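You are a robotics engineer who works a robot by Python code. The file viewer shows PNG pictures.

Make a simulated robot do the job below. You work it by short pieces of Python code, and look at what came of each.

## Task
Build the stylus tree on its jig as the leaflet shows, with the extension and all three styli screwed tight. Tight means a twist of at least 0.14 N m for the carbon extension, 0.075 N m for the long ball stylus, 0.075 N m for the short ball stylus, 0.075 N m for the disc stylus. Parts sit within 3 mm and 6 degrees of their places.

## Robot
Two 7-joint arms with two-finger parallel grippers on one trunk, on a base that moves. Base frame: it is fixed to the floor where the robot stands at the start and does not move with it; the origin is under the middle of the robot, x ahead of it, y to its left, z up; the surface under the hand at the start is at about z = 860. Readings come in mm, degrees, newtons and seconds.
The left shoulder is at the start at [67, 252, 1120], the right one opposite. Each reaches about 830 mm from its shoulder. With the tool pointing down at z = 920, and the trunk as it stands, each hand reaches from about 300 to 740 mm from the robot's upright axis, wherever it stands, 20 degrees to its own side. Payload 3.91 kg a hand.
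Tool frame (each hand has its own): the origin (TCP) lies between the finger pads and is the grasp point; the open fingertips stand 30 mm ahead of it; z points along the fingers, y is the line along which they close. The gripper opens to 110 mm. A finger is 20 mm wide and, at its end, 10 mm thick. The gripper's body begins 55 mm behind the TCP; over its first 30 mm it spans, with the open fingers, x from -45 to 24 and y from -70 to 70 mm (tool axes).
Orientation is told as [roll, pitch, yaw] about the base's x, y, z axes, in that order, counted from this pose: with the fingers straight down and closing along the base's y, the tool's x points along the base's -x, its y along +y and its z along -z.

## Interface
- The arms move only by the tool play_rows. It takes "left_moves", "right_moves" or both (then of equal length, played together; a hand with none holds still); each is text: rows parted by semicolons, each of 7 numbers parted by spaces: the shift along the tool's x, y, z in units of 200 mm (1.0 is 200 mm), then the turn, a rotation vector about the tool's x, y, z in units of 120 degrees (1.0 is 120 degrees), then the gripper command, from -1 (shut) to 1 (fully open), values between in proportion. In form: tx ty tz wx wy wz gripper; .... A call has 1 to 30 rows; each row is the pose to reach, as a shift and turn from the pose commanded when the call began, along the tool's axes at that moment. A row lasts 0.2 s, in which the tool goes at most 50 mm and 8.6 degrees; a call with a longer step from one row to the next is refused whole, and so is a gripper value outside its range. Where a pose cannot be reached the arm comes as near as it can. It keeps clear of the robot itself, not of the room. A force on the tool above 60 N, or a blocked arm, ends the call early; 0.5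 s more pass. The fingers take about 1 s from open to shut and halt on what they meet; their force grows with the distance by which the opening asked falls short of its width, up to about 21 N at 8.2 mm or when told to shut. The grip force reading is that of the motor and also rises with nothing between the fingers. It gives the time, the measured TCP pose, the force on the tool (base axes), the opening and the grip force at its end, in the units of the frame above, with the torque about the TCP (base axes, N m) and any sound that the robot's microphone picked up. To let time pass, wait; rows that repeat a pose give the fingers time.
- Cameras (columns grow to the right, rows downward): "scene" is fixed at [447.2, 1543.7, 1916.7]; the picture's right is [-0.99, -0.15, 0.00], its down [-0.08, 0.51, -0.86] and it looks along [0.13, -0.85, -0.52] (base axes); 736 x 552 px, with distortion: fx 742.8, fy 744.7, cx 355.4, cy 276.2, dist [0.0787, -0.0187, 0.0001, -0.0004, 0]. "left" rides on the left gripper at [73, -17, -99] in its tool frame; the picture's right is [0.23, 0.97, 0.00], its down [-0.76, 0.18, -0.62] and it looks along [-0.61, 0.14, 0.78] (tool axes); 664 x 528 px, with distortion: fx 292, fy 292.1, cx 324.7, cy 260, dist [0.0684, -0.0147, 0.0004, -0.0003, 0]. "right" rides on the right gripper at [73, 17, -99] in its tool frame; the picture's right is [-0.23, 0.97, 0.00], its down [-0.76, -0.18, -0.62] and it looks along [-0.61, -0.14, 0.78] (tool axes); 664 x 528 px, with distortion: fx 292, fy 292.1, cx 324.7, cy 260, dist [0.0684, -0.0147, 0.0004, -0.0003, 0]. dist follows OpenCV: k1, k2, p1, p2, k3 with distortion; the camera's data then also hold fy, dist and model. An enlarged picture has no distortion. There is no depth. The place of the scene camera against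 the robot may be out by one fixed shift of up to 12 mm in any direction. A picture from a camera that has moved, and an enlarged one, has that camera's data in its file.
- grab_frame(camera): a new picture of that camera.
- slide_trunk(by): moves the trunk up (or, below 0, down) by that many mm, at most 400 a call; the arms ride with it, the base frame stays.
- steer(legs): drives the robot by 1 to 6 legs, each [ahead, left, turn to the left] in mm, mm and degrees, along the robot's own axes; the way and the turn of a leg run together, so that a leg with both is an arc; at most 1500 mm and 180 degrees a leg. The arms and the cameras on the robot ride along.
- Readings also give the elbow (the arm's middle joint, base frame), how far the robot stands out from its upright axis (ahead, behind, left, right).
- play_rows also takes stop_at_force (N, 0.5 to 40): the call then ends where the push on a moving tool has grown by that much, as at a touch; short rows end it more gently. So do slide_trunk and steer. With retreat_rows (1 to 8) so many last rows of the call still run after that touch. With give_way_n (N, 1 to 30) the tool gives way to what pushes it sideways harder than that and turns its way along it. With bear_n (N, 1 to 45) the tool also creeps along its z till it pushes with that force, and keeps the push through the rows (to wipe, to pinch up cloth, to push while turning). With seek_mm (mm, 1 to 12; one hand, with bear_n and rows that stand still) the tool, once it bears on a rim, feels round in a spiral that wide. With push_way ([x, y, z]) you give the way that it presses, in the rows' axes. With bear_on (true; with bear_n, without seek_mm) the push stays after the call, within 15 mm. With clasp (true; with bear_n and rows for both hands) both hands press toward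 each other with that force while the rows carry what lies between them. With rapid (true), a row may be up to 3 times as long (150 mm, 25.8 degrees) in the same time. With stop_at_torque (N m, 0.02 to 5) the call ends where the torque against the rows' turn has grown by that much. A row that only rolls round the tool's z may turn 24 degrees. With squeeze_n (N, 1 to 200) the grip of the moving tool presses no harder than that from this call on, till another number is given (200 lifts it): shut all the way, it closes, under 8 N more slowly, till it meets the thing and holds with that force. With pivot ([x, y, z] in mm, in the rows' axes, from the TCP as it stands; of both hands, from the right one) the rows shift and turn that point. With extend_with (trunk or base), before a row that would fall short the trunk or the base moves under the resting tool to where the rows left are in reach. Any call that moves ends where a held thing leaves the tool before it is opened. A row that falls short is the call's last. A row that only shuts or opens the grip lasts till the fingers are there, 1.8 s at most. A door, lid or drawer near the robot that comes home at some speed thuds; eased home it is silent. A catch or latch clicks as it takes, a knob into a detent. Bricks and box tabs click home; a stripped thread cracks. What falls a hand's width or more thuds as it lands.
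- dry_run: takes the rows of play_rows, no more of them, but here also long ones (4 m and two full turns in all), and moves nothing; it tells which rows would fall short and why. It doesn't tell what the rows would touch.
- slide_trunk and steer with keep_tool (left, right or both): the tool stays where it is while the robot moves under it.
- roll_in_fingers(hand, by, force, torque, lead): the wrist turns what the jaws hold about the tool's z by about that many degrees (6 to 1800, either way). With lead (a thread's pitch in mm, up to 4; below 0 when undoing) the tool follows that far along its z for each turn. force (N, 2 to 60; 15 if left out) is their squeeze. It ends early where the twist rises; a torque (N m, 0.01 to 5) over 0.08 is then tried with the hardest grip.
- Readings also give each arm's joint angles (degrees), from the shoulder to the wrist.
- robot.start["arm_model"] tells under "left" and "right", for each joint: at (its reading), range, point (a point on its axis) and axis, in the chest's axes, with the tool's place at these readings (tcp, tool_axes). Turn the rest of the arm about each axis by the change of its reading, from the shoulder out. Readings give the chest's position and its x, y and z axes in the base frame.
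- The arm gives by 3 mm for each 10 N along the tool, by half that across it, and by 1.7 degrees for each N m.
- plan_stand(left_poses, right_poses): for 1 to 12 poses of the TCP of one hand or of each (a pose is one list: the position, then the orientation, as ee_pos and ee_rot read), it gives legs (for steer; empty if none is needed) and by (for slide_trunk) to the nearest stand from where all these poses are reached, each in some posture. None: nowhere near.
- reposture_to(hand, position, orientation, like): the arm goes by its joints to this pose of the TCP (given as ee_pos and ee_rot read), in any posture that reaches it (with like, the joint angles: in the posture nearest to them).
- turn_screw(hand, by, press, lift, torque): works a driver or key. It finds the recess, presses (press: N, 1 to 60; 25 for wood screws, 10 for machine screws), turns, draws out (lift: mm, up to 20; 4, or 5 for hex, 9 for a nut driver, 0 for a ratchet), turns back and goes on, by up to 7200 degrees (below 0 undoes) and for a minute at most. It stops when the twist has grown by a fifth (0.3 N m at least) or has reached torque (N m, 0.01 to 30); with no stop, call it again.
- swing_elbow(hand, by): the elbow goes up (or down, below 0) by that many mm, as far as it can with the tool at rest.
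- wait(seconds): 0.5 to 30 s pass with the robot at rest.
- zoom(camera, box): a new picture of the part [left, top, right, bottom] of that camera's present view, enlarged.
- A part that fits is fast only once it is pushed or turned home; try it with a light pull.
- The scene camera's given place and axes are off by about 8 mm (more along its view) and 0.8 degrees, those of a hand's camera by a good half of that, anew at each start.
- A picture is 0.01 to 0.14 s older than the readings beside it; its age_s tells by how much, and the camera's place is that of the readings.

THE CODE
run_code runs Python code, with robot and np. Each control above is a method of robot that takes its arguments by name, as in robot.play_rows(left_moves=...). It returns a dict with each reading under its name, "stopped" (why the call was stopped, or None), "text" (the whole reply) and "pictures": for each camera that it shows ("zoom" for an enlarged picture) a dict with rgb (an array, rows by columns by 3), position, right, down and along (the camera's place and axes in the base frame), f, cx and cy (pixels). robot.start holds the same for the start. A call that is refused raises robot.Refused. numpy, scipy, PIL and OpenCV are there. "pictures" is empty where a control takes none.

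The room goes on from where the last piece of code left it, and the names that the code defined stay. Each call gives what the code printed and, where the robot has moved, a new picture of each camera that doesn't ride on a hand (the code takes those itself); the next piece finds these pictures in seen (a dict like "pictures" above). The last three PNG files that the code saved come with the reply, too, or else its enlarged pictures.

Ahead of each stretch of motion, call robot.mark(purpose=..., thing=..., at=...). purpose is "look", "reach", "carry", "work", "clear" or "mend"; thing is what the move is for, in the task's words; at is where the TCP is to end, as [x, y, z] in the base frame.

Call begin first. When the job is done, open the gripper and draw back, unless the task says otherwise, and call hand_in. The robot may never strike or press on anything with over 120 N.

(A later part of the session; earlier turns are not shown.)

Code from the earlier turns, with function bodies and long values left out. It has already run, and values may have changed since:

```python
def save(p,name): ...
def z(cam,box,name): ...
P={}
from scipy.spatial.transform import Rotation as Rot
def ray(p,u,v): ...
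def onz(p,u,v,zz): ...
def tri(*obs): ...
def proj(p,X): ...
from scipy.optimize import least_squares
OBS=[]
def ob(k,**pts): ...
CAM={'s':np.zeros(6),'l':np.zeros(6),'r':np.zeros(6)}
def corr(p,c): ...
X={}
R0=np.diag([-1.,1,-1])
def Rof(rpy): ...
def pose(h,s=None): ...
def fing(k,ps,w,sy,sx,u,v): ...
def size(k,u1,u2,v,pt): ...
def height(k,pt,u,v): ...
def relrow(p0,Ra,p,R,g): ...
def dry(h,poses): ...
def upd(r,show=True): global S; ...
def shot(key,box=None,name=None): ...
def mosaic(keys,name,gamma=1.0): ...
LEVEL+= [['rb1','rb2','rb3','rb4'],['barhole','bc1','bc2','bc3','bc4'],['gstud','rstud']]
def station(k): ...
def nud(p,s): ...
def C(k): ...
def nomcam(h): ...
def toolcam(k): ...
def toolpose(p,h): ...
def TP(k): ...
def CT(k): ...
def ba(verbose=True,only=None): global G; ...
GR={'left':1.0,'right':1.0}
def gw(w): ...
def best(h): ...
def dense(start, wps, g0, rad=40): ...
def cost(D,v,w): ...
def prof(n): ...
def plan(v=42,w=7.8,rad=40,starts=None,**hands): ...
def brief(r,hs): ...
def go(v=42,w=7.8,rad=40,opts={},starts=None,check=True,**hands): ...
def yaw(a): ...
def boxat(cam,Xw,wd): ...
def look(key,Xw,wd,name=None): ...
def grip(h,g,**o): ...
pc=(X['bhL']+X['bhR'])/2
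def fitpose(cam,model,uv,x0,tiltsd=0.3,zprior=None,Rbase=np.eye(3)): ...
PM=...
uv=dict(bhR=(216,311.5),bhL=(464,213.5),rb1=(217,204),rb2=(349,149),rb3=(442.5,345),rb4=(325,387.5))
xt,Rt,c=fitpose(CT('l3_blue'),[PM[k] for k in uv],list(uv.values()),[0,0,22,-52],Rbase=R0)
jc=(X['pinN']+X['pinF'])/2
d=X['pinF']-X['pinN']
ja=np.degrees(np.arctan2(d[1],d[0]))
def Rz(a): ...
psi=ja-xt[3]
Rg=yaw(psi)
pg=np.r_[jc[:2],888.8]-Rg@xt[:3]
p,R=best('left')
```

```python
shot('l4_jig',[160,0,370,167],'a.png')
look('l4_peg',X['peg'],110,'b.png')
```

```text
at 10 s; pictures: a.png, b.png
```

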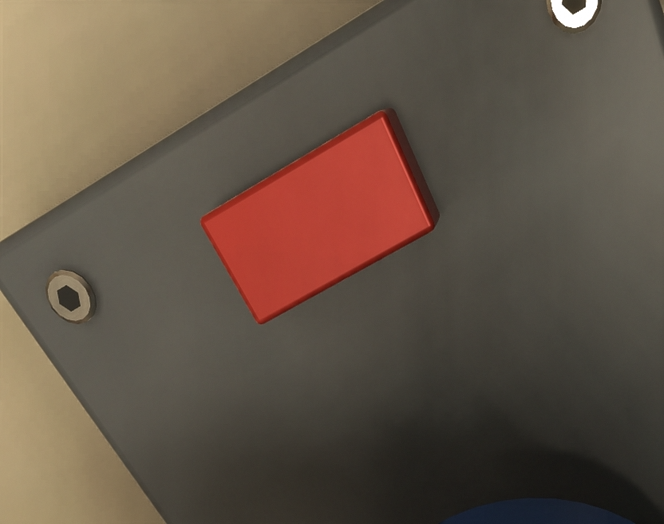

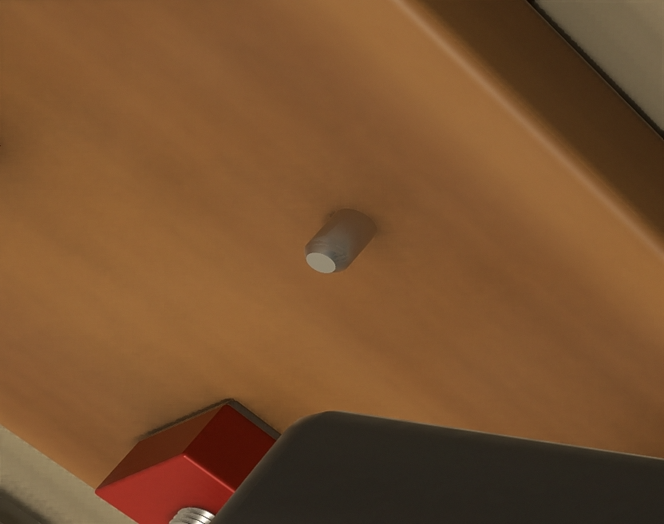

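```python
ob('l4_jig',scFR=(68.5,298),scNR=(574,1.5))
ob('l4_blue',scFG=(286.5,464),scNG=(614,351))
ob('l4_peg',peg=(320.5,262.5),bc1=(184,455),bc2=(96,492))
OBS[:]=[o for o in OBS if not(o[0]=='s_jig' and o[1] in('r2','r3')) and not (o[0]=='r_tray' and o[1]=='extop')]
ba(only=['bhL','bhR','pinN','pinF','scNG','peg','barhole','extop'])
uv=dict(bhR=(232,327.3),bhL=(458,238.5),rb1=(233,229.5),rb2=(353.5,179.5),rb3=(438.5,358),rb4=(331,397))
print('world',fitpose(C('l4_blue'),[PM[k] for k in uv],list(uv.values()),[499,-131,914,-20])[::2])
xt,Rt,c=fitpose(CT('l4_blue'),[PM[k] for k in uv],list(uv.values()),[0,0,22,-52],Rbase=R0);print('tool',xt,c)
jc=(X['pinN']+X['pinF'])/2;d=X['pinF']-X['pinN'];ja=np.degrees(np.arctan2(d[1],d[0]));print(jc,ja,best('left')[0])
```

```text
barhole [ 717.29 -131.72  882.38] [0.66 0.44 1.04]
bhL [681.84 172.36 870.52] [0.61 0.41 1.04]
bhR [687.51 132.8  870.53] [0.62 0.39 1.04]
extop [ 662.59 -149.83  932.36] [0.6  0.44 1.03]
peg [ 643.48 -201.44  878.98] [0.62 0.46 1.04]
pinF [ 517.42 -138.22  887.57] [0.52 0.38 0.99]
pinN [ 479.95 -124.29  887.57] [0.51 0.37 0.99]
scNG [482.07 -61.14 879.88] [0.5  0.34 0.96]
s [ 1.95  4.64 14.83  0.06  0.73  0.49] [3.42 3.59 3.5  0.11 0.1  0.1 ]
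l [-2.45 -2.27 -1.04  0.2   0.13  0.05] [0.2  0.43 0.91 0.11 0.06 0.04]
r [-0.41  2.73  5.6  -0.01  0.81 -0.01] [0.17 0.42 0.88 0.09 0.06 0.04]
G [ 23.25 -63.39  45.12  24.78   9.54   0.04  29.64] cost 35.1149058707709 374 bad []
world (array([ 497.38, -131.84,  913.78,  -20.47,   -0.07,    0.1 ]), np.float64(1.4528642129333644))
tool [  0.52   0.34  22.96 -52.14  -0.13   0.04] 1.5517905310543512
[ 498.68 -131.25  887.57] -20.39033770438481 [ 498.03 -131.86  936.76]
at 10 s; pictures: none, as the robot has not moved
```

```python
p,R=best('left')
q=p+[1.3,0.6,0]
go(v=5,rad=4,left=[(q+[0,0,-10],R,-1),(q+[0,0,-27.5],R,-1)],opts=dict(stop_at_force=8))
p,R=best('left')
look('l5_blue',p+R@[0,0,32],220,'a.png');shot('l5',None,'b.png');print(p)
```

```text
t 12.3 stopped stopped in row 8 (left hand): the force on the tool changed by as much as was asked; the commanded pose now lies on the row's line, as far along as the tool got
left_ee_pos: [499.8, -130.9, 913.2]
left_ee_rot: [0.1, 0.2, 31.6]
left_force: [0.4, -0.5, 0.1]
left_wrist_torque: [0.0, 0.02, 0.0]
left_width: 57.5
left_grasp_force: 21.0
left_joint angles: [117.4, -13.2, -92.6, 83.1, 89.8, -87.4, 127.8]
left joints allow a turn about the tool's z of: [300.0, -40.0]
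stopped in row 8 (left hand): the force on the tool changed by as much as was asked; the commanded pose now lies on the row's line, as far along as the tool got
[ 499.12 -130.5   912.98]
at 12 s; pictures: scene, a.png, b.png
```

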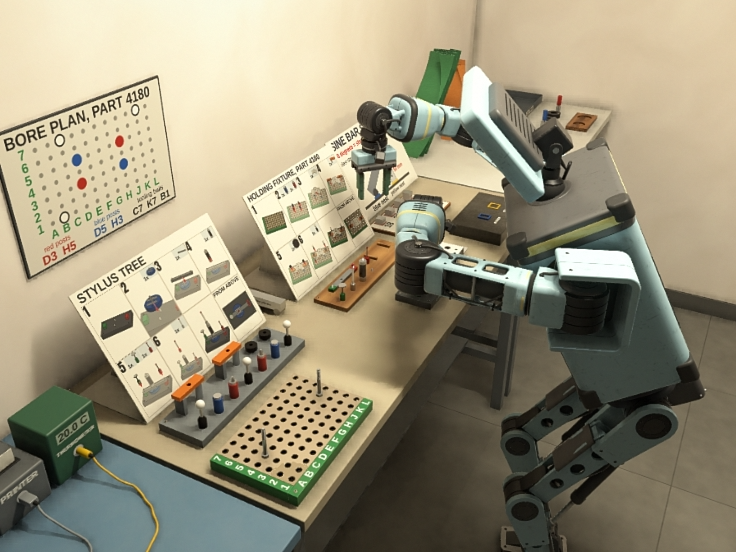

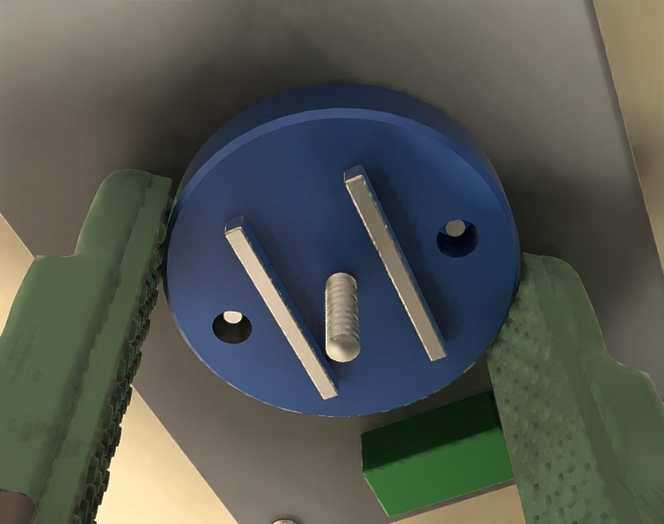

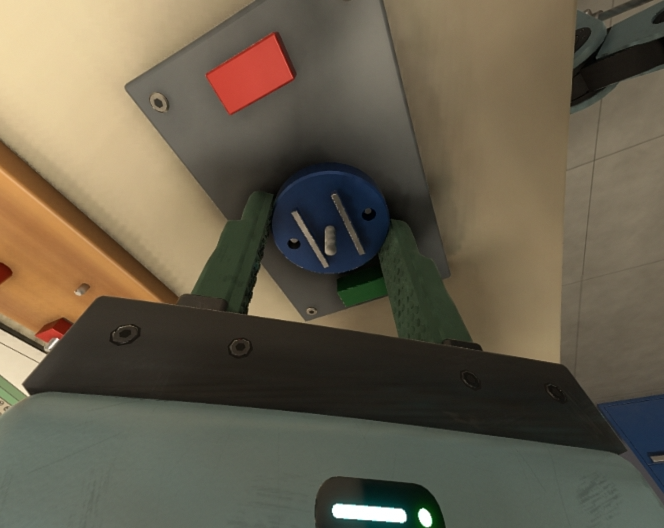

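```python
def camat(h,p,R):
    t,Rc=nomcam(h);q=dict(P['l4']);q['position']=np.array(p)+R@t;q['right'],q['down'],q['along']=(R@Rc).T;return corr(q,CAM[h[0]])
for c in ([420,130,1060,0,-15,-60],[420,120,1050,0,-22,-72],[420,120,1030,0,-25,-75],[420,150,1060,-15,-10,-20],[420,130,1040,-25,-10,-10],[420,130,1040,-25,-20,-20]):
    dry('left',[[499,-131,990,0,0,31],c]);q=camat('left',c[:3],Rof(c[3:]))
    print([proj(q,w) for w in ([499,-131,900],[499,-131,970],[475,-195,900],[515,-86,900],[700,-47,900])])
d=X['gstud']-X['rstud'];print(np.degrees(np.arctan2(d[1],d[0])),X['gstud'],X['rstud'],X['barhole'],X['lball'],X['extop'])
dry('right',[[717,-131,1000,0,0,-110],[717,-131,904,0,0,-110],[499,-131,1000,0,0,-110],[499,-131,920,0,0,-110],[663,-150,1000,0,0,-40],[701,-47,1000,0,0,-40],[499,-131,1050,0,0,-40],[475,-195,930,0,0,-40]])
```

```text
left [[499, -131, 990, 0, 0, 31], [420, 130, 1060, 0, -15, -60]] every row is in reach
[array([249.62, 270.21]), array([237.88, 314.74]), array([213.53, 280.02]), array([277.  , 262.33]), array([384.41, 302.7 ])]
left [[499, -131, 990, 0, 0, 31], [420, 120, 1050, 0, -22, -72]] every row is in reach
[array([294.75, 256.86]), array([287.61, 301.93]), array([263.89, 268.42]), array([319.46, 247.16]), array([439.68, 277.08])]
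left [[499, -131, 990, 0, 0, 31], [420, 120, 1030, 0, -25, -75]] left hand would fall short: row 2 (row 2: joint 4 at its end (1 is at the shoulder); short by 22.0 mm and 8.0 degrees; the last pose is in reach with the trunk moved by -50.0 mm; with extend_with the robot looks for a place from which the rows are in reach)
[array([304.34, 259.92]), array([297.59, 307.05]), array([274.26, 270.68]), array([328.85, 250.75]), array([455.83, 277.99])]
left [[499, -131, 990, 0, 0, 31], [420, 150, 1060, -15, -10, -20]] left hand would fall short: row 2 (row 2: the arm would meet the robot's body; short by 12.0 mm and 2.0 degrees; the last pose is in reach with the trunk moved by 100.0 mm; with extend_with the robot looks for a place from which the rows are in reach)
[array([160.11, 199.77]), array([116.22, 234.22]), array([108.36, 181.17]), array([195.9 , 212.17]), array([266.17, 307.98])]
left [[499, -131, 990, 0, 0, 31], [420, 130, 1040, -25, -10, -10]] left hand would fall short: row 2 (row 2: joint 4 at its end (1 is at the shoulder); short by 21.0 mm and 4.0 degrees; the last pose is in reach with the trunk moved by -100.0 mm; with extend_with the robot looks for a place from which the rows are in reach)
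[array([182.5 , 170.68]), array([130.04, 198.23]), array([134.24, 139.82]), array([216.06, 191.61]), array([265.56, 301.36])]
left [[499, -131, 990, 0, 0, 31], [420, 130, 1040, -25, -20, -20]] left hand would fall short: row 2 (row 2: joint 4 at its end (1 is at the shoulder); short by 44.0 mm and 10.0 degrees; no clear posture reaches the last pose from here; it does with the base 0.0 mm ahead and 100.0 to the left; it does with the tool turned by [-5.0, 12.0, -8.0] degrees about the base axes; with extend_with the robot looks for a place from which the rows are in reach)
[array([216.54, 179.25]), array([176.34, 214.15]), array([173.04, 158.86]), array([248.05, 193.53]), array([312.95, 289.02])]
69.82699046659003 [733.9  -86.73 889.84] [ 693.91 -195.58  889.83] [ 717.29 -131.72  882.38] [681.76 -98.27 947.3 ] [ 662.59 -149.83  932.36]
right [[717, -131, 1000, 0, 0, -110], [717, -131, 904, 0, 0, -110], [499, -131, 1000, 0, 0, -110], [499, -131, 920, 0, 0, -110], [663, -150, 1000, 0, 0, -40], [701, -47, 1000, 0, 0, -40], [499, -131, 1050, 0, 0, -40], [475, -195, 930, 0, 0, -40]] right hand would fall short: row 3, 4, 5, 7, 8 (row 3: the arm would meet the other arm; short by 110.0 mm and 0.0 degrees; the last pose is in reach with the trunk moved by -200.0 mm; with extend_with the robot looks for a place from which the rows are in reach)
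at 12 s; pictures: scene
```

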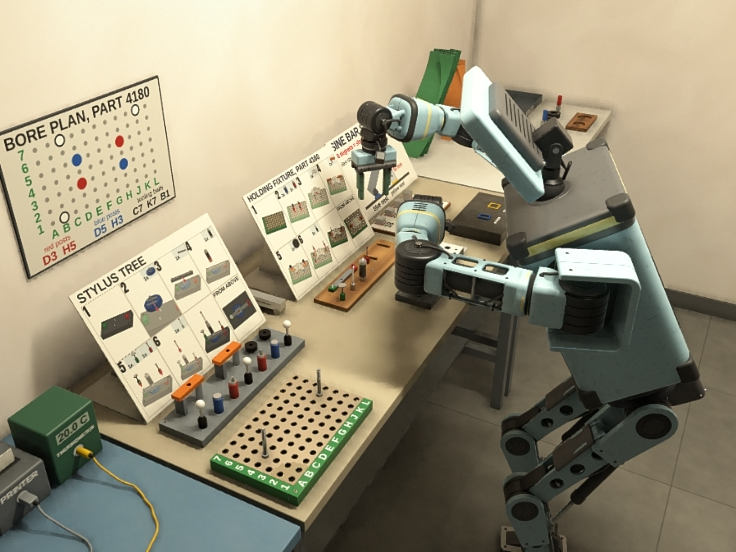

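```python
robot.mark(purpose="clear",thing="blue adapter plate of the stylus tree",at=[420,135,1065])
grip('left',gw(70))
bdir=(X['gstud']-X['rstud']);bdir[2]=0;bdir/=np.linalg.norm(bdir);ba_=np.degrees(np.arctan2(bdir[1],bdir[0]))
bp=X['barhole']-6*bdir
p,R=best('left')
go(rad=45,left=[([p[0],p[1],990],R,gw(72)),([420,135,1065],Rof([0,-20,-65]),1)],right=[([660,-270,1075],yaw(-75),gw(50)),([bp[0],bp[1],992],yaw(ba_-180),gw(32))])
shot('r6',None,'a.png');look('r6_bar',X['barhole'],260,'b.png');shot('l6',None,'c.png');print(best('right')[0],bp)
```

```text
t 12.8 stopped None
left_ee_pos: [499.2, -129.8, 913.5]
left_ee_rot: [0.1, 0.2, 31.6]
left_force: [0.6, -0.4, -0.5]
left_mean force: [-0.24, -0.2, -0.08]
left_wrist_torque: [0.02, 0.01, 0.03]
left_width: 70.4
left_grasp_force: 0.0
left_joint angles: [117.4, -13.0, -92.6, 83.4, 89.8, -87.4, 127.9]
left joints allow a turn about the tool's z of: [300.0, -40.0]
t 16.8 stopped None
left_ee_pos: [420.6, 134.0, 1067.0]
left_ee_rot: [-0.1, -19.8, -65.2]
left_force: [0.0, 0.2, -0.6]
left_wrist_torque: [0.02, 0.01, -0.01]
left_width: 109.5
left_grasp_force: 0.0
left_joint angles: [121.5, 41.0, -62.3, 143.8, 103.4, -89.9, 39.9]
right_ee_pos: [715.1, -138.7, 992.5]
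right_ee_rot: [-0.1, -0.3, -110.4]
right_force: [-0.5, -0.7, 0.3]
right_wrist_torque: [0.01, -0.02, 0.0]
right_width: 31.8
right_grasp_force: 0.1
right_joint angles: [130.2, 27.5, -99.5, 76.8, -78.6, 89.0, -21.1]
left joints allow a turn about the tool's z of: [210.0, -20.0]
right joints allow a turn about the tool's z of: [210.0, -150.0]
[ 716.1  -137.66  991.89] [ 715.22 -137.35  882.38]
at 17 s; pictures: scene, a.png, b.png, c.png
```

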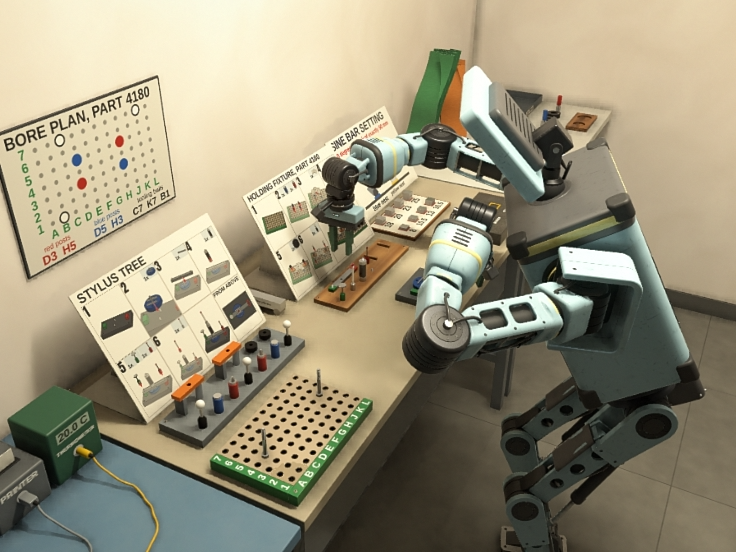

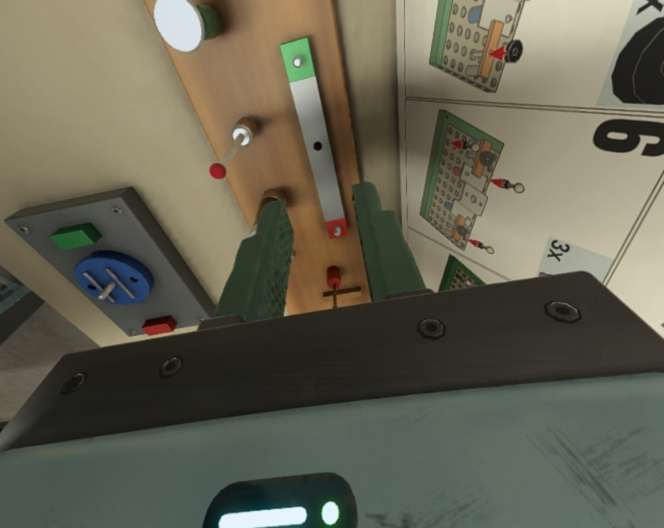

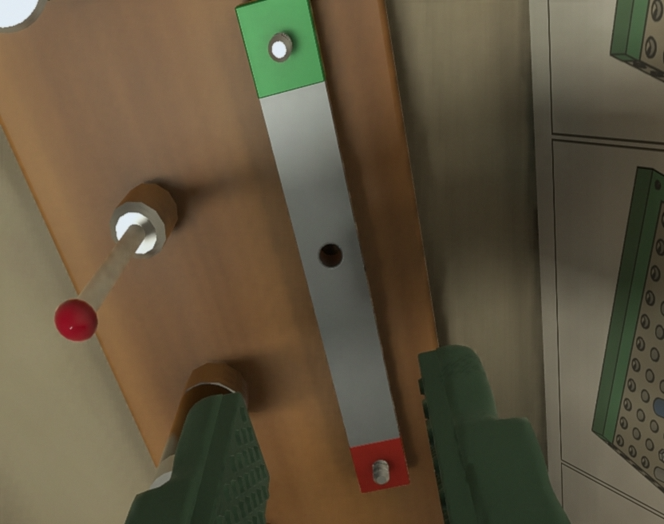

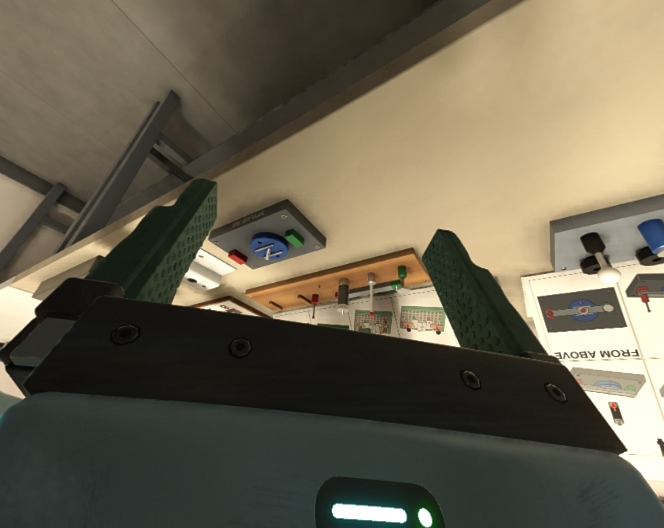

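```python
shot('l6_jig',[208,187,328,282]);shot('l6_tray',[300,240,420,335]);mosaic(['l6_jig','l6_tray'],'a.png')
shot('r6_jig',[5,185,205,344]);shot('r6_disc',[140,0,330,151]);mosaic(['r6_jig','r6_disc'],'b.png')
```

```text
at 17 s; pictures: a.png, b.png
```

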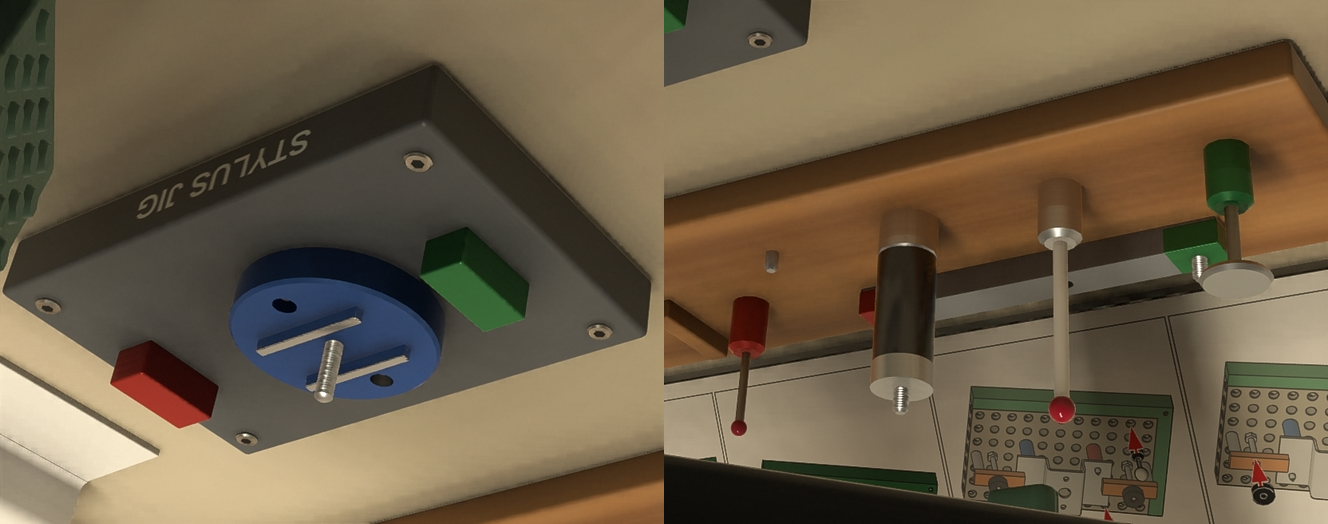

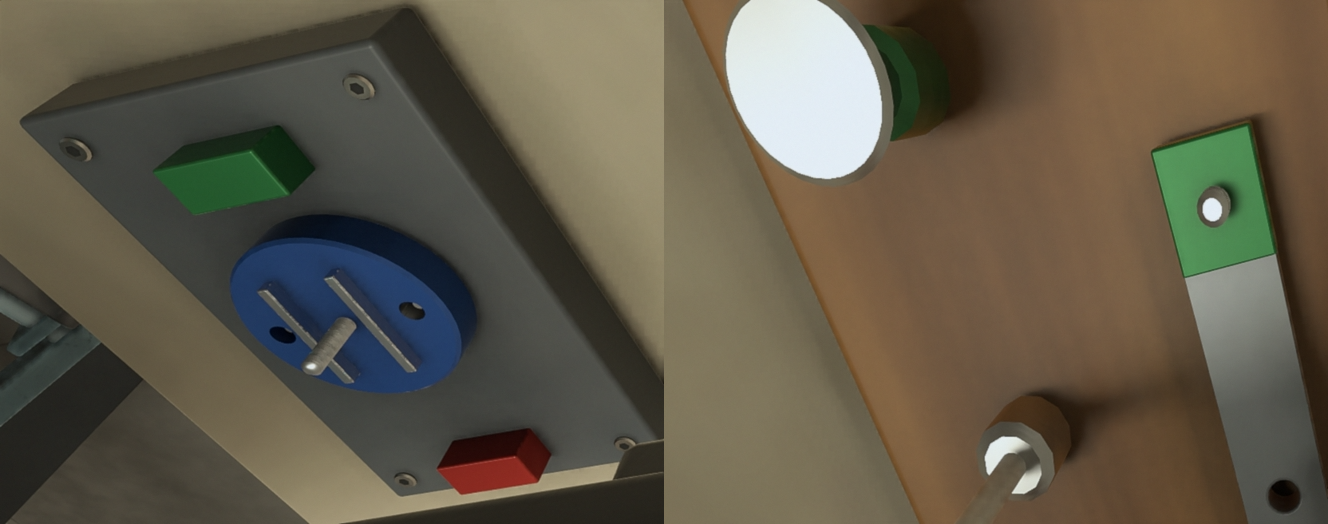

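```python
ob('l6_jig',scNG=(417,163.5),scFG=(599.5,333.5),scNR=(46,308),scFR=(246,440.5),jhN=(284,306),jhF=(381.5,380.5),jstud=(322.5,399))
ob('r6_jig',scNG=(73,151),scFG=(357.5,88),scNR=(404,482),scFR=(624,446),jhN=(282.5,335),jhF=(412,311),jstud=(310.5,369))
ob('l6_tray',scFG=(96.5,41.5),rball=(74.5,428),lball=(398,409),disc=(574,284),exstud=(236.5,412),extop=(237,388.5),peg=(107.5,270),gstud=(536,279))
ob('r6_bar',barhole=(330.7,255.3),gstud=(279,49.5),lball=(76,320),rstud=(381.5,478),bc1=(362,493),bc2=(410,483),bc3=(236,9))
ob('r6_disc',gstud=(548.5,209),bc3=(488,152),bc4=(587,123),barhole=(620,496),disc=(140,87))
LEVEL.append(['jhN','jhF'])
ba(only=['jhN','jhF','jstud','pinN','pinF','scNG','barhole','gstud','rstud','extop','exstud','lball','disc','rball','bc1','bc2','bc3','bc4'])
print(best('right')[0])
q=C('r6');print('leaflet foot',onz(q,398,50,860),onz(q,402,200,860))
```

```text
barhole [ 716.67 -132.06  883.17] [0.37 0.34 0.76]
bc1 [ 682.51 -201.75  883.17] [0.39 0.39 0.76]
bc2 [ 697.58 -207.1   883.12] [0.4  0.39 0.76]
bc3 [728.81 -76.05 883.16] [0.38 0.34 0.77]
bc4 [744.01 -81.37 883.12] [0.41 0.36 0.77]
disc [700.21 -46.92 918.21] [0.36 0.32 0.75]
exstud [ 662.05 -150.15  940.77] [0.4  0.38 0.8 ]
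extop [ 661.98 -150.14  933.21] [0.4  0.38 0.8 ]
gstud [733.24 -87.07 890.76] [0.38 0.33 0.77]
jhF [ 516.81 -138.2   891.57] [0.41 0.37 0.74]
jhN [ 479.29 -124.22  891.58] [0.43 0.37 0.74]
jstud [ 498.13 -131.24  909.11] [0.43 0.37 0.76]
lball [681.09 -98.53 948.33] [0.35 0.32 0.75]
pinF [ 516.7  -138.43  888.65] [0.35 0.34 0.77]
pinN [ 479.22 -124.51  888.66] [0.35 0.33 0.77]
rball [ 662.03 -240.97  922.31] [0.45 0.45 0.84]
rstud [ 693.26 -195.78  890.75] [0.4  0.4  0.77]
scNG [481.34 -61.38 881.04] [0.33 0.29 0.72]
s [ 1.87  2.7  12.78  0.03  0.75  0.46] [3.15 3.25 2.98 0.1  0.09 0.07]
l [-2.51 -2.07 -2.37  0.2   0.16  0.05] [0.19 0.37 0.71 0.07 0.05 0.04]
r [-0.43  2.99  4.31  0.01  0.81 -0.02] [0.16 0.37 0.7  0.07 0.05 0.04]
G [ 23.5  -64.29  45.47  24.98   9.61   0.49  29.58] cost 47.4441096603233 456 bad []
[ 716.08 -137.48  991.95]
leaflet foot [ 786.47 -117.93  860.  ] [ 747.93 -215.16  860.  ]
at 17 s; pictures: none, as the robot has not moved
```

```python
bdir=(X['gstud']-X['rstud']);bdir[2]=0;bdir/=np.linalg.norm(bdir);ba_=np.degrees(np.arctan2(bdir[1],bdir[0]))
bp=X['barhole']-9*bdir
robot.mark(purpose="reach",thing="crossbar of the stylus tree",at=[bp[0],bp[1],906.5])
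go(v=22,rad=10,right=[([bp[0],bp[1],965],yaw(ba_-180),gw(32)),([bp[0],bp[1],906.8],yaw(ba_-180),gw(28))])
p,R=best('right');print(p,bp)
look('r7_bar',X['barhole'],300,'a.png');look('l7_bar',X['barhole']+[0,0,30],110,'b.png')
```

```text
t 18.6 stopped None
right_ee_pos: [713.5, -140.7, 906.9]
right_ee_rot: [0.4, 0.0, -109.8]
right_force: [0.8, -1.1, -0.1]
right_wrist_torque: [0.02, -0.01, 0.01]
right_width: 28.5
right_grasp_force: 0.1
right_joint angles: [122.6, 28.5, -102.0, 79.3, -84.5, 81.0, -20.1]
right joints allow a turn about the tool's z of: [190.0, -150.0]
[ 713.96 -140.13  907.05] [ 713.56 -140.51  883.17]
at 19 s; pictures: scene, a.png, b.png
```

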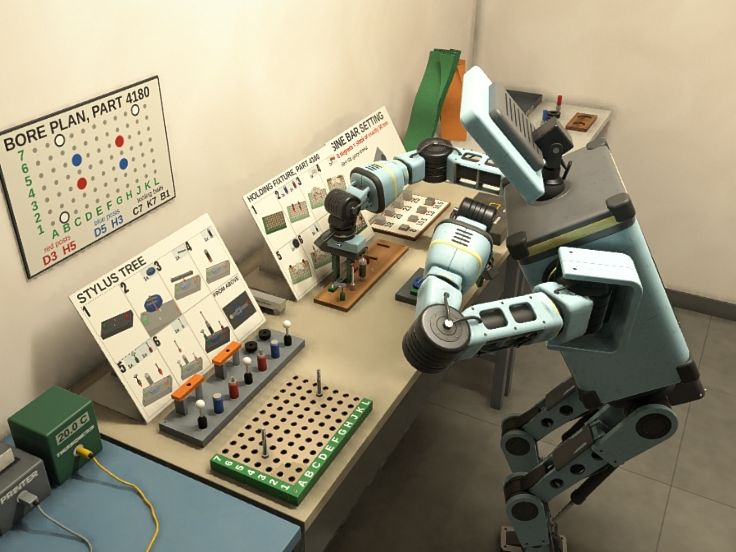

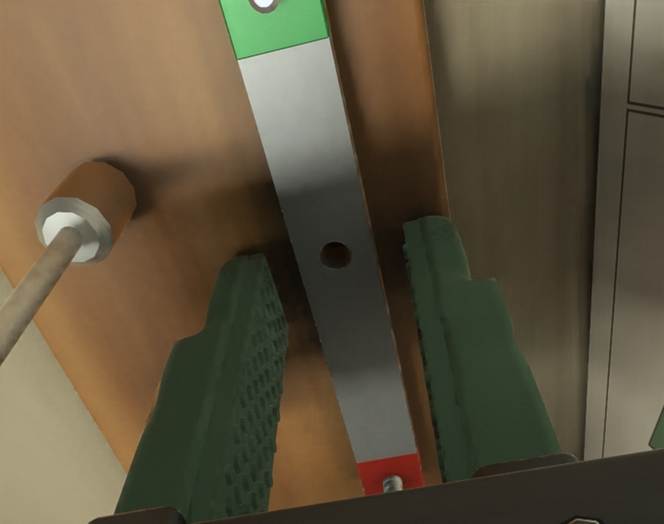

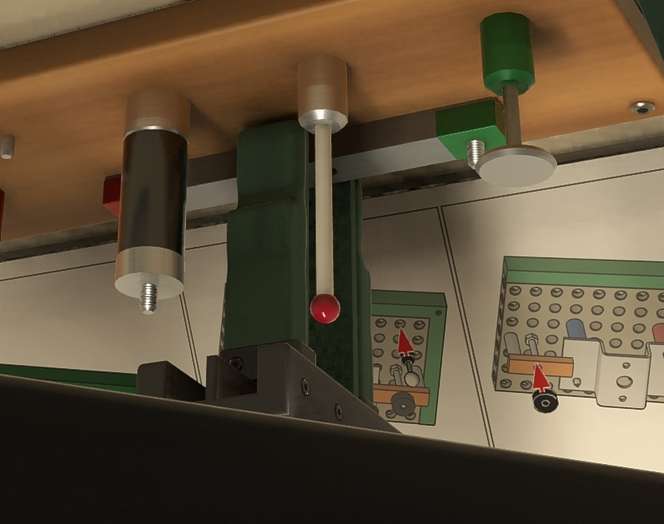

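```python
ob('r7_bar',barhole=(335.5,255))
r=grip('right',-1)
assert 13<r['right_width']<17
shot('r8_bar',[190,0,450,207])
p,R=best('right')
J=X['jstud'].copy();Rg=yaw(ja-90);pg=J-9*(Rg@[1,0,0])
robot.mark(purpose="carry",thing="crossbar of the stylus tree",at=[pg[0],pg[1],925])
go(v=36,rad=[30,45],right=[([p[0],p[1],1018],R,-1),([pg[0],pg[1],1012],Rg,-1),([pg[0],pg[1],953],Rg,-1)])
p,R=best('right');print(p)
shot('r9',None,'a.png');shot('r9_bar',[190,0,450,207]);mosaic(['r8_bar','r9_bar'],'b.png');look('l9_jig',J+[0,0,-5],120,'c.png')
```

```text
t 19.2 stopped None
right_ee_pos: [713.6, -140.7, 906.8]
right_ee_rot: [0.4, 0.0, -109.8]
right_force: [-0.1, 0.2, 0.0]
right_mean force: [0.01, -0.02, 0.07]
right_wrist_torque: [0.01, -0.01, 0.03]
right_width: 15.6
right_grasp_force: 21.3
right_joint angles: [122.6, 28.5, -102.0, 79.3, -84.5, 81.0, -20.1]
right joints allow a turn about the tool's z of: [190.0, -150.0]
t 22.2 stopped None
right_ee_pos: [493.7, -139.0, 953.3]
right_ee_rot: [-0.2, 0.3, -110.3]
right_force: [0.1, -0.1, -0.7]
right_wrist_torque: [-0.01, -0.03, -0.03]
right_width: 15.5
right_grasp_force: 20.7
right_joint angles: [131.9, 46.4, -100.6, 131.7, -83.2, 83.0, 14.5]
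right joints allow a turn about the tool's z of: [160.0, -180.0]
[ 494.45 -139.11  953.15]
at 22 s; pictures: scene, a.png, b.png, c.png
```

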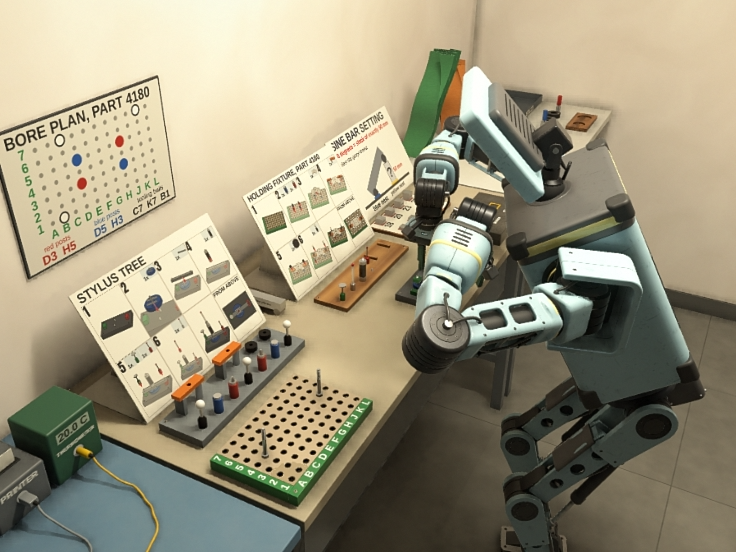

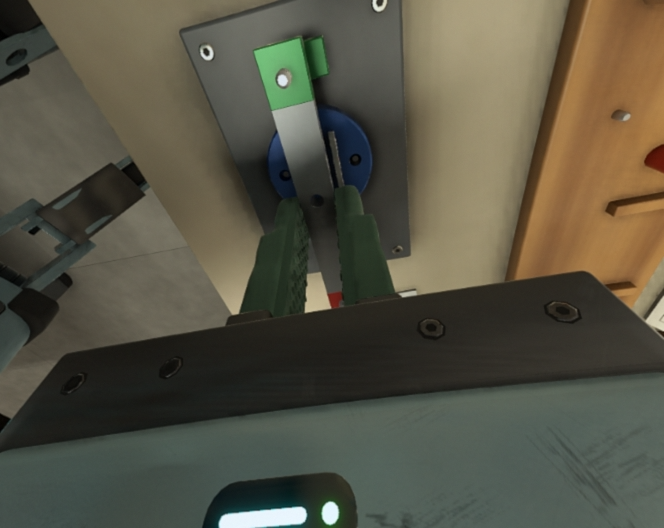

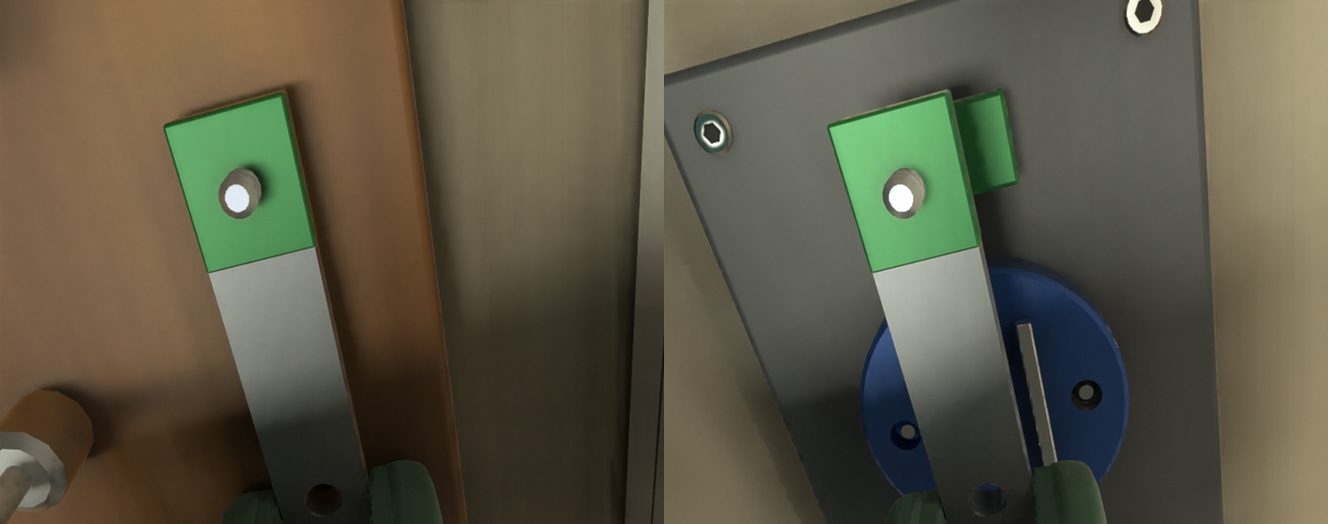

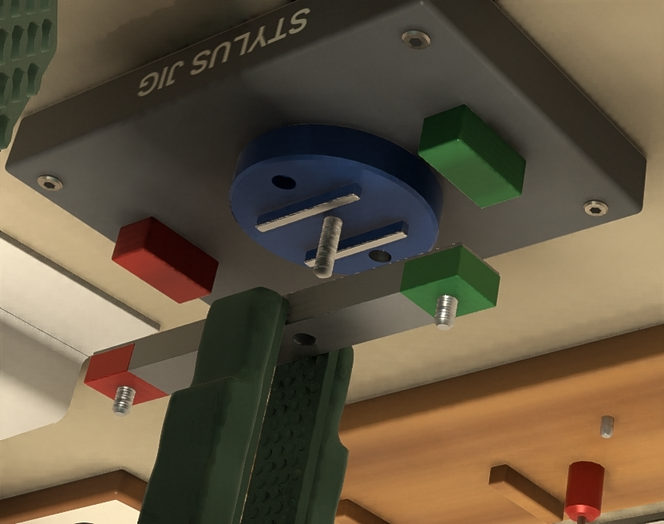

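```python
ob('r9_bar',scNG=(48.5,132),scFG=(480,13),jhF=(422.5,395),pinF=(422,392.5),pinN=(243.5,431.5),h9=(324,500.5),g9=(237,198))
ob('r9',scFR=(397.5,249),peg=(626,117))
ob('l9_jig',scNG=(415.5,40.5),scFG=(595.5,209.5),scNR=(48.5,184),jhN=(283.5,182),jhF=(380,256.5),jstud=(322,275),h9=(304,340),g9=(444,327),r9=(120.5,412),peg=(607,435))
ba(only=['jhN','jhF','jstud','pinN','pinF','h9','g9','r9'])
d=X['g9']-X['r9'];print(np.degrees(np.arctan2(d[1],d[0])),d);d=X['jhF']-X['jhN'];print(np.degrees(np.arctan2(d[1],d[0]))+90,(X['jhF']+X['jhN'])/2)
p,R=best('right');print(p,Rot.from_matrix(R@R0).as_euler('xyz',degrees=True),R.T@(X['h9']-p))
```

```text
g9 [513.81 -86.04 938.38] [0.28 0.29 0.73]
h9 [ 496.88 -131.22  930.22] [0.3  0.37 0.76]
jhF [ 516.76 -138.34  891.4 ] [0.27 0.29 0.67]
jhN [ 479.21 -124.37  891.39] [0.32 0.33 0.67]
jstud [ 498.14 -131.42  909.05] [0.32 0.33 0.68]
pinF [ 516.66 -138.66  888.62] [0.27 0.29 0.69]
pinN [ 479.13 -124.65  888.63] [0.27 0.28 0.69]
s [ 2.19  2.31 11.2   0.02  0.74  0.45] [3.12 3.19 2.74 0.09 0.09 0.07]
l [-2.51 -2.03 -2.54  0.21  0.18  0.05] [0.18 0.35 0.63 0.06 0.05 0.04]
r [-0.47  3.    4.13 -0.01  0.81 -0.02] [0.16 0.36 0.62 0.06 0.05 0.03]
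G [ 23.62 -64.46  45.45  24.96   9.62   0.54  29.56] cost 58.35145762551878 512 bad [('r9', 'scFR', array([-0.03,  0.79]))]
Traceback (most recent call last):
  File "code29", line 5, in <module>
    d=X['g9']-X['r9'];print(np.degrees(np.arctan2(d[1],d[0])),d);d=X['jhF']-X['jhN'];print(np.degrees(np.arctan2(d[1],d[0]))+90,(X['jhF']+X['jhN'])/2)
              ~^^^^^^
KeyError: 'r9'
at 22 s; pictures: none, as the robot has not moved
```

```python
p,R=best('right')
q=p+[1.15,-0.15,0];Rg=Rz(0.12)@R
go(v=5,rad=3,right=[(q+[0,0,-6],Rg,-1),(q+[0,0,-30.5],Rg,-1)],opts=dict(stop_at_force=5))
p2,R=best('right');print(p2,p2-p)
shot('r10_bar',[190,40,450,247],'b.png');look('l10_jig',J+[0,0,-5],120,'c.png')
```

```text
t 24.6 stopped stopped in row 9 (right hand): the force on the tool changed by as much as was asked; the commanded pose now lies on the row's line, as far along as the tool got
right_ee_pos: [495.3, -139.6, 925.5]
right_ee_rot: [-0.1, 0.2, -110.3]
right_force: [0.1, -0.3, 0.3]
right_wrist_torque: [-0.04, -0.01, -0.01]
right_width: 15.5
right_grasp_force: 20.8
right_joint angles: [129.1, 45.9, -103.7, 131.5, -87.9, 80.4, 15.0]
right joints allow a turn about the tool's z of: [150.0, -180.0]
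stopped in row 9 (right hand): the force on the tool changed by as much as was asked; the commanded pose now lies on the row's line, as far along as the tool got
[ 495.87 -139.29  925.86] [  1.66  -0.19 -27.86]
at 25 s; pictures: scene, b.png, c.png
```

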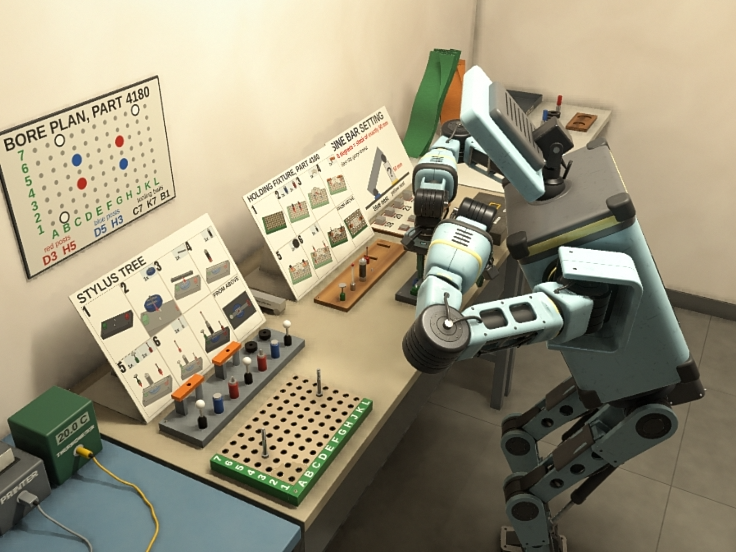

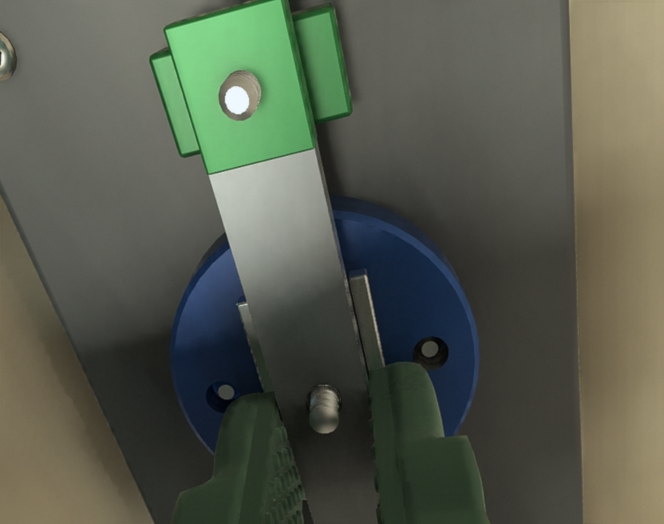

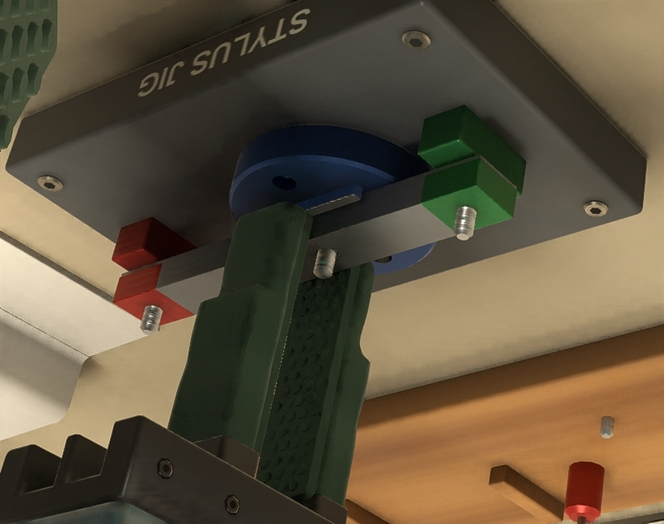

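```python
E=X['extop'].copy()
p,R=best('right')
robot.mark(purpose="clear",thing="crossbar of the stylus tree",at=[p[0],p[1],980])
grip('right',gw(30))
robot.mark(purpose="reach",thing="carbon extension",at=[E[0],E[1],925])
go(rad=[45,35],right=[([p[0],p[1],1005],R,gw(32)),([E[0],E[1],1015],yaw(-42),gw(38)),([E[0],E[1],975],yaw(-40),gw(38))])
p,R=best('right');print(p)
shot('r11',None,'a.png');look('r11_ext',E+[0,0,-20],200,'b.png');look('l11_jig',J+[0,0,-10],110,'c.png')
```

```text
t 25.2 stopped None
right_ee_pos: [495.3, -139.7, 925.5]
right_ee_rot: [-0.1, 0.2, -110.3]
right_force: [-0.5, 0.3, 0.5]
right_mean force: [-0.01, -0.22, 0.14]
right_wrist_torque: [0.02, -0.01, 0.03]
right_width: 30.5
right_grasp_force: 0.0
right_joint angles: [129.1, 45.9, -103.8, 131.5, -87.9, 80.4, 15.0]
right joints allow a turn about the tool's z of: [150.0, -180.0]
t 28.3 stopped None
right_ee_pos: [661.1, -151.1, 973.7]
right_ee_rot: [0.0, 0.3, -40.0]
right_force: [0.1, 0.5, -0.6]
right_wrist_torque: [0.01, -0.02, 0.0]
right_width: 36.6
right_grasp_force: 0.1
right_joint angles: [127.1, 36.3, -95.6, 93.8, -82.4, 89.3, -82.8]
right joints allow a turn about the tool's z of: [270.0, -90.0]
[ 660.87 -150.81  974.31]
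at 28 s; pictures: scene, a.png, b.png, c.png
```

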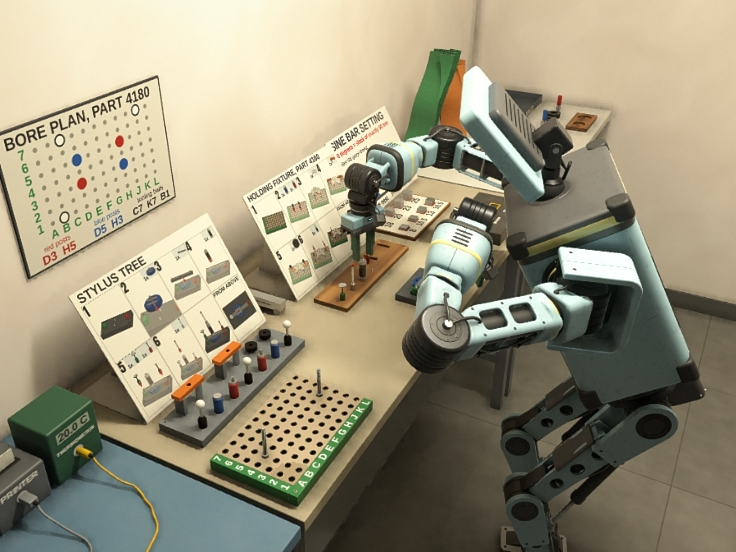

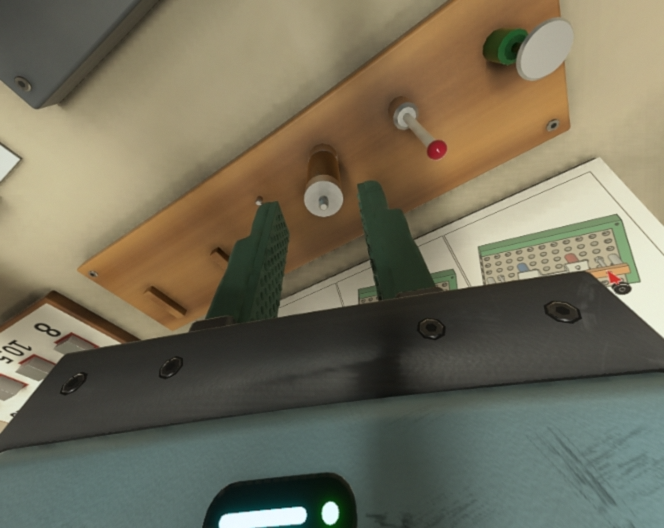

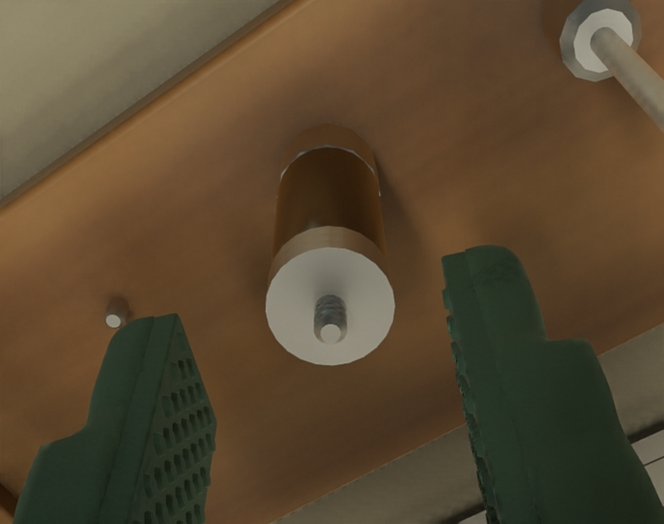

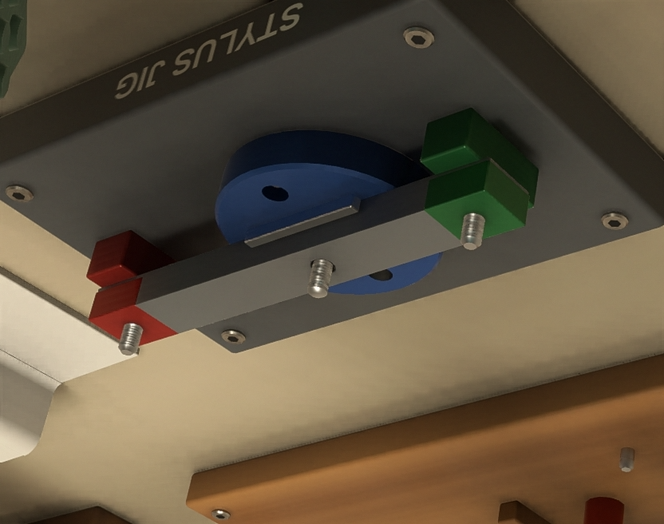

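```python
shot('r11_sty',[380,10,590,177],'c.png')
ob('r11_ext',extop=(330,306.5),exstud=(330.5,333.5),peg=(113.5,321.5))
ob('r11',lball=(436.5,149.5),scFR=(21.5,83.5),trs=(553,125.5))
ba(only=['jstud','extop','exstud','lball'])
print(onz(C('l11_jig'),470.5,246,909),onz(C('l11_jig'),127,351,909),onz(C('l11_jig'),317,295,909))
E=(X['extop']+X['exstud'])/2
go(v=16,rad=8,right=[([E[0],E[1],958],yaw(-40),gw(38)),([E[0],E[1],925],yaw(-40),gw(32))])
p,R=best('right');print(p,E)
look('r12_ext',E+[0,0,-20],200,'b.png');look('l12_ext',E+[0,0,-25],110,'a.png')
```

```text
exstud [ 662.17 -150.32  940.71] [0.3  0.31 0.72]
extop [ 661.98 -150.15  933.06] [0.3  0.31 0.72]
jstud [ 498.12 -131.38  909.07] [0.32 0.32 0.67]
lball [681.11 -98.6  948.2 ] [0.27 0.27 0.67]
s [ 1.99  2.46 11.87  0.02  0.74  0.45] [3.11 3.18 2.67 0.09 0.09 0.07]
l [-2.49 -2.04 -2.39  0.21  0.17  0.05] [0.18 0.35 0.61 0.06 0.05 0.04]
r [-0.48  2.98  4.27 -0.01  0.82 -0.02] [0.15 0.35 0.61 0.06 0.05 0.03]
G [ 23.61 -64.39  45.39  24.93   9.61   0.49  29.55] cost 60.98509415333044 530 bad [('r9', 'scFR', array([-0.06,  0.78]))]
[513.82 -86.33 909.  ] [ 473.04 -193.78  909.  ] [ 497.33 -131.88  909.  ]
t 29.8 stopped None
right_ee_pos: [663.0, -151.6, 924.2]
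right_ee_rot: [-0.3, 0.1, -40.1]
right_force: [0.2, -0.4, 0.0]
right_wrist_torque: [0.0, 0.01, 0.05]
right_width: 33.3
right_grasp_force: 0.1
right_joint angles: [122.5, 36.1, -97.4, 93.9, -86.6, 85.3, -82.3]
right joints allow a turn about the tool's z of: [250.0, -90.0]
[ 662.86 -150.46  924.91] [ 662.07 -150.24  936.89]
at 30 s; pictures: scene, c.png, b.png, a.png
```

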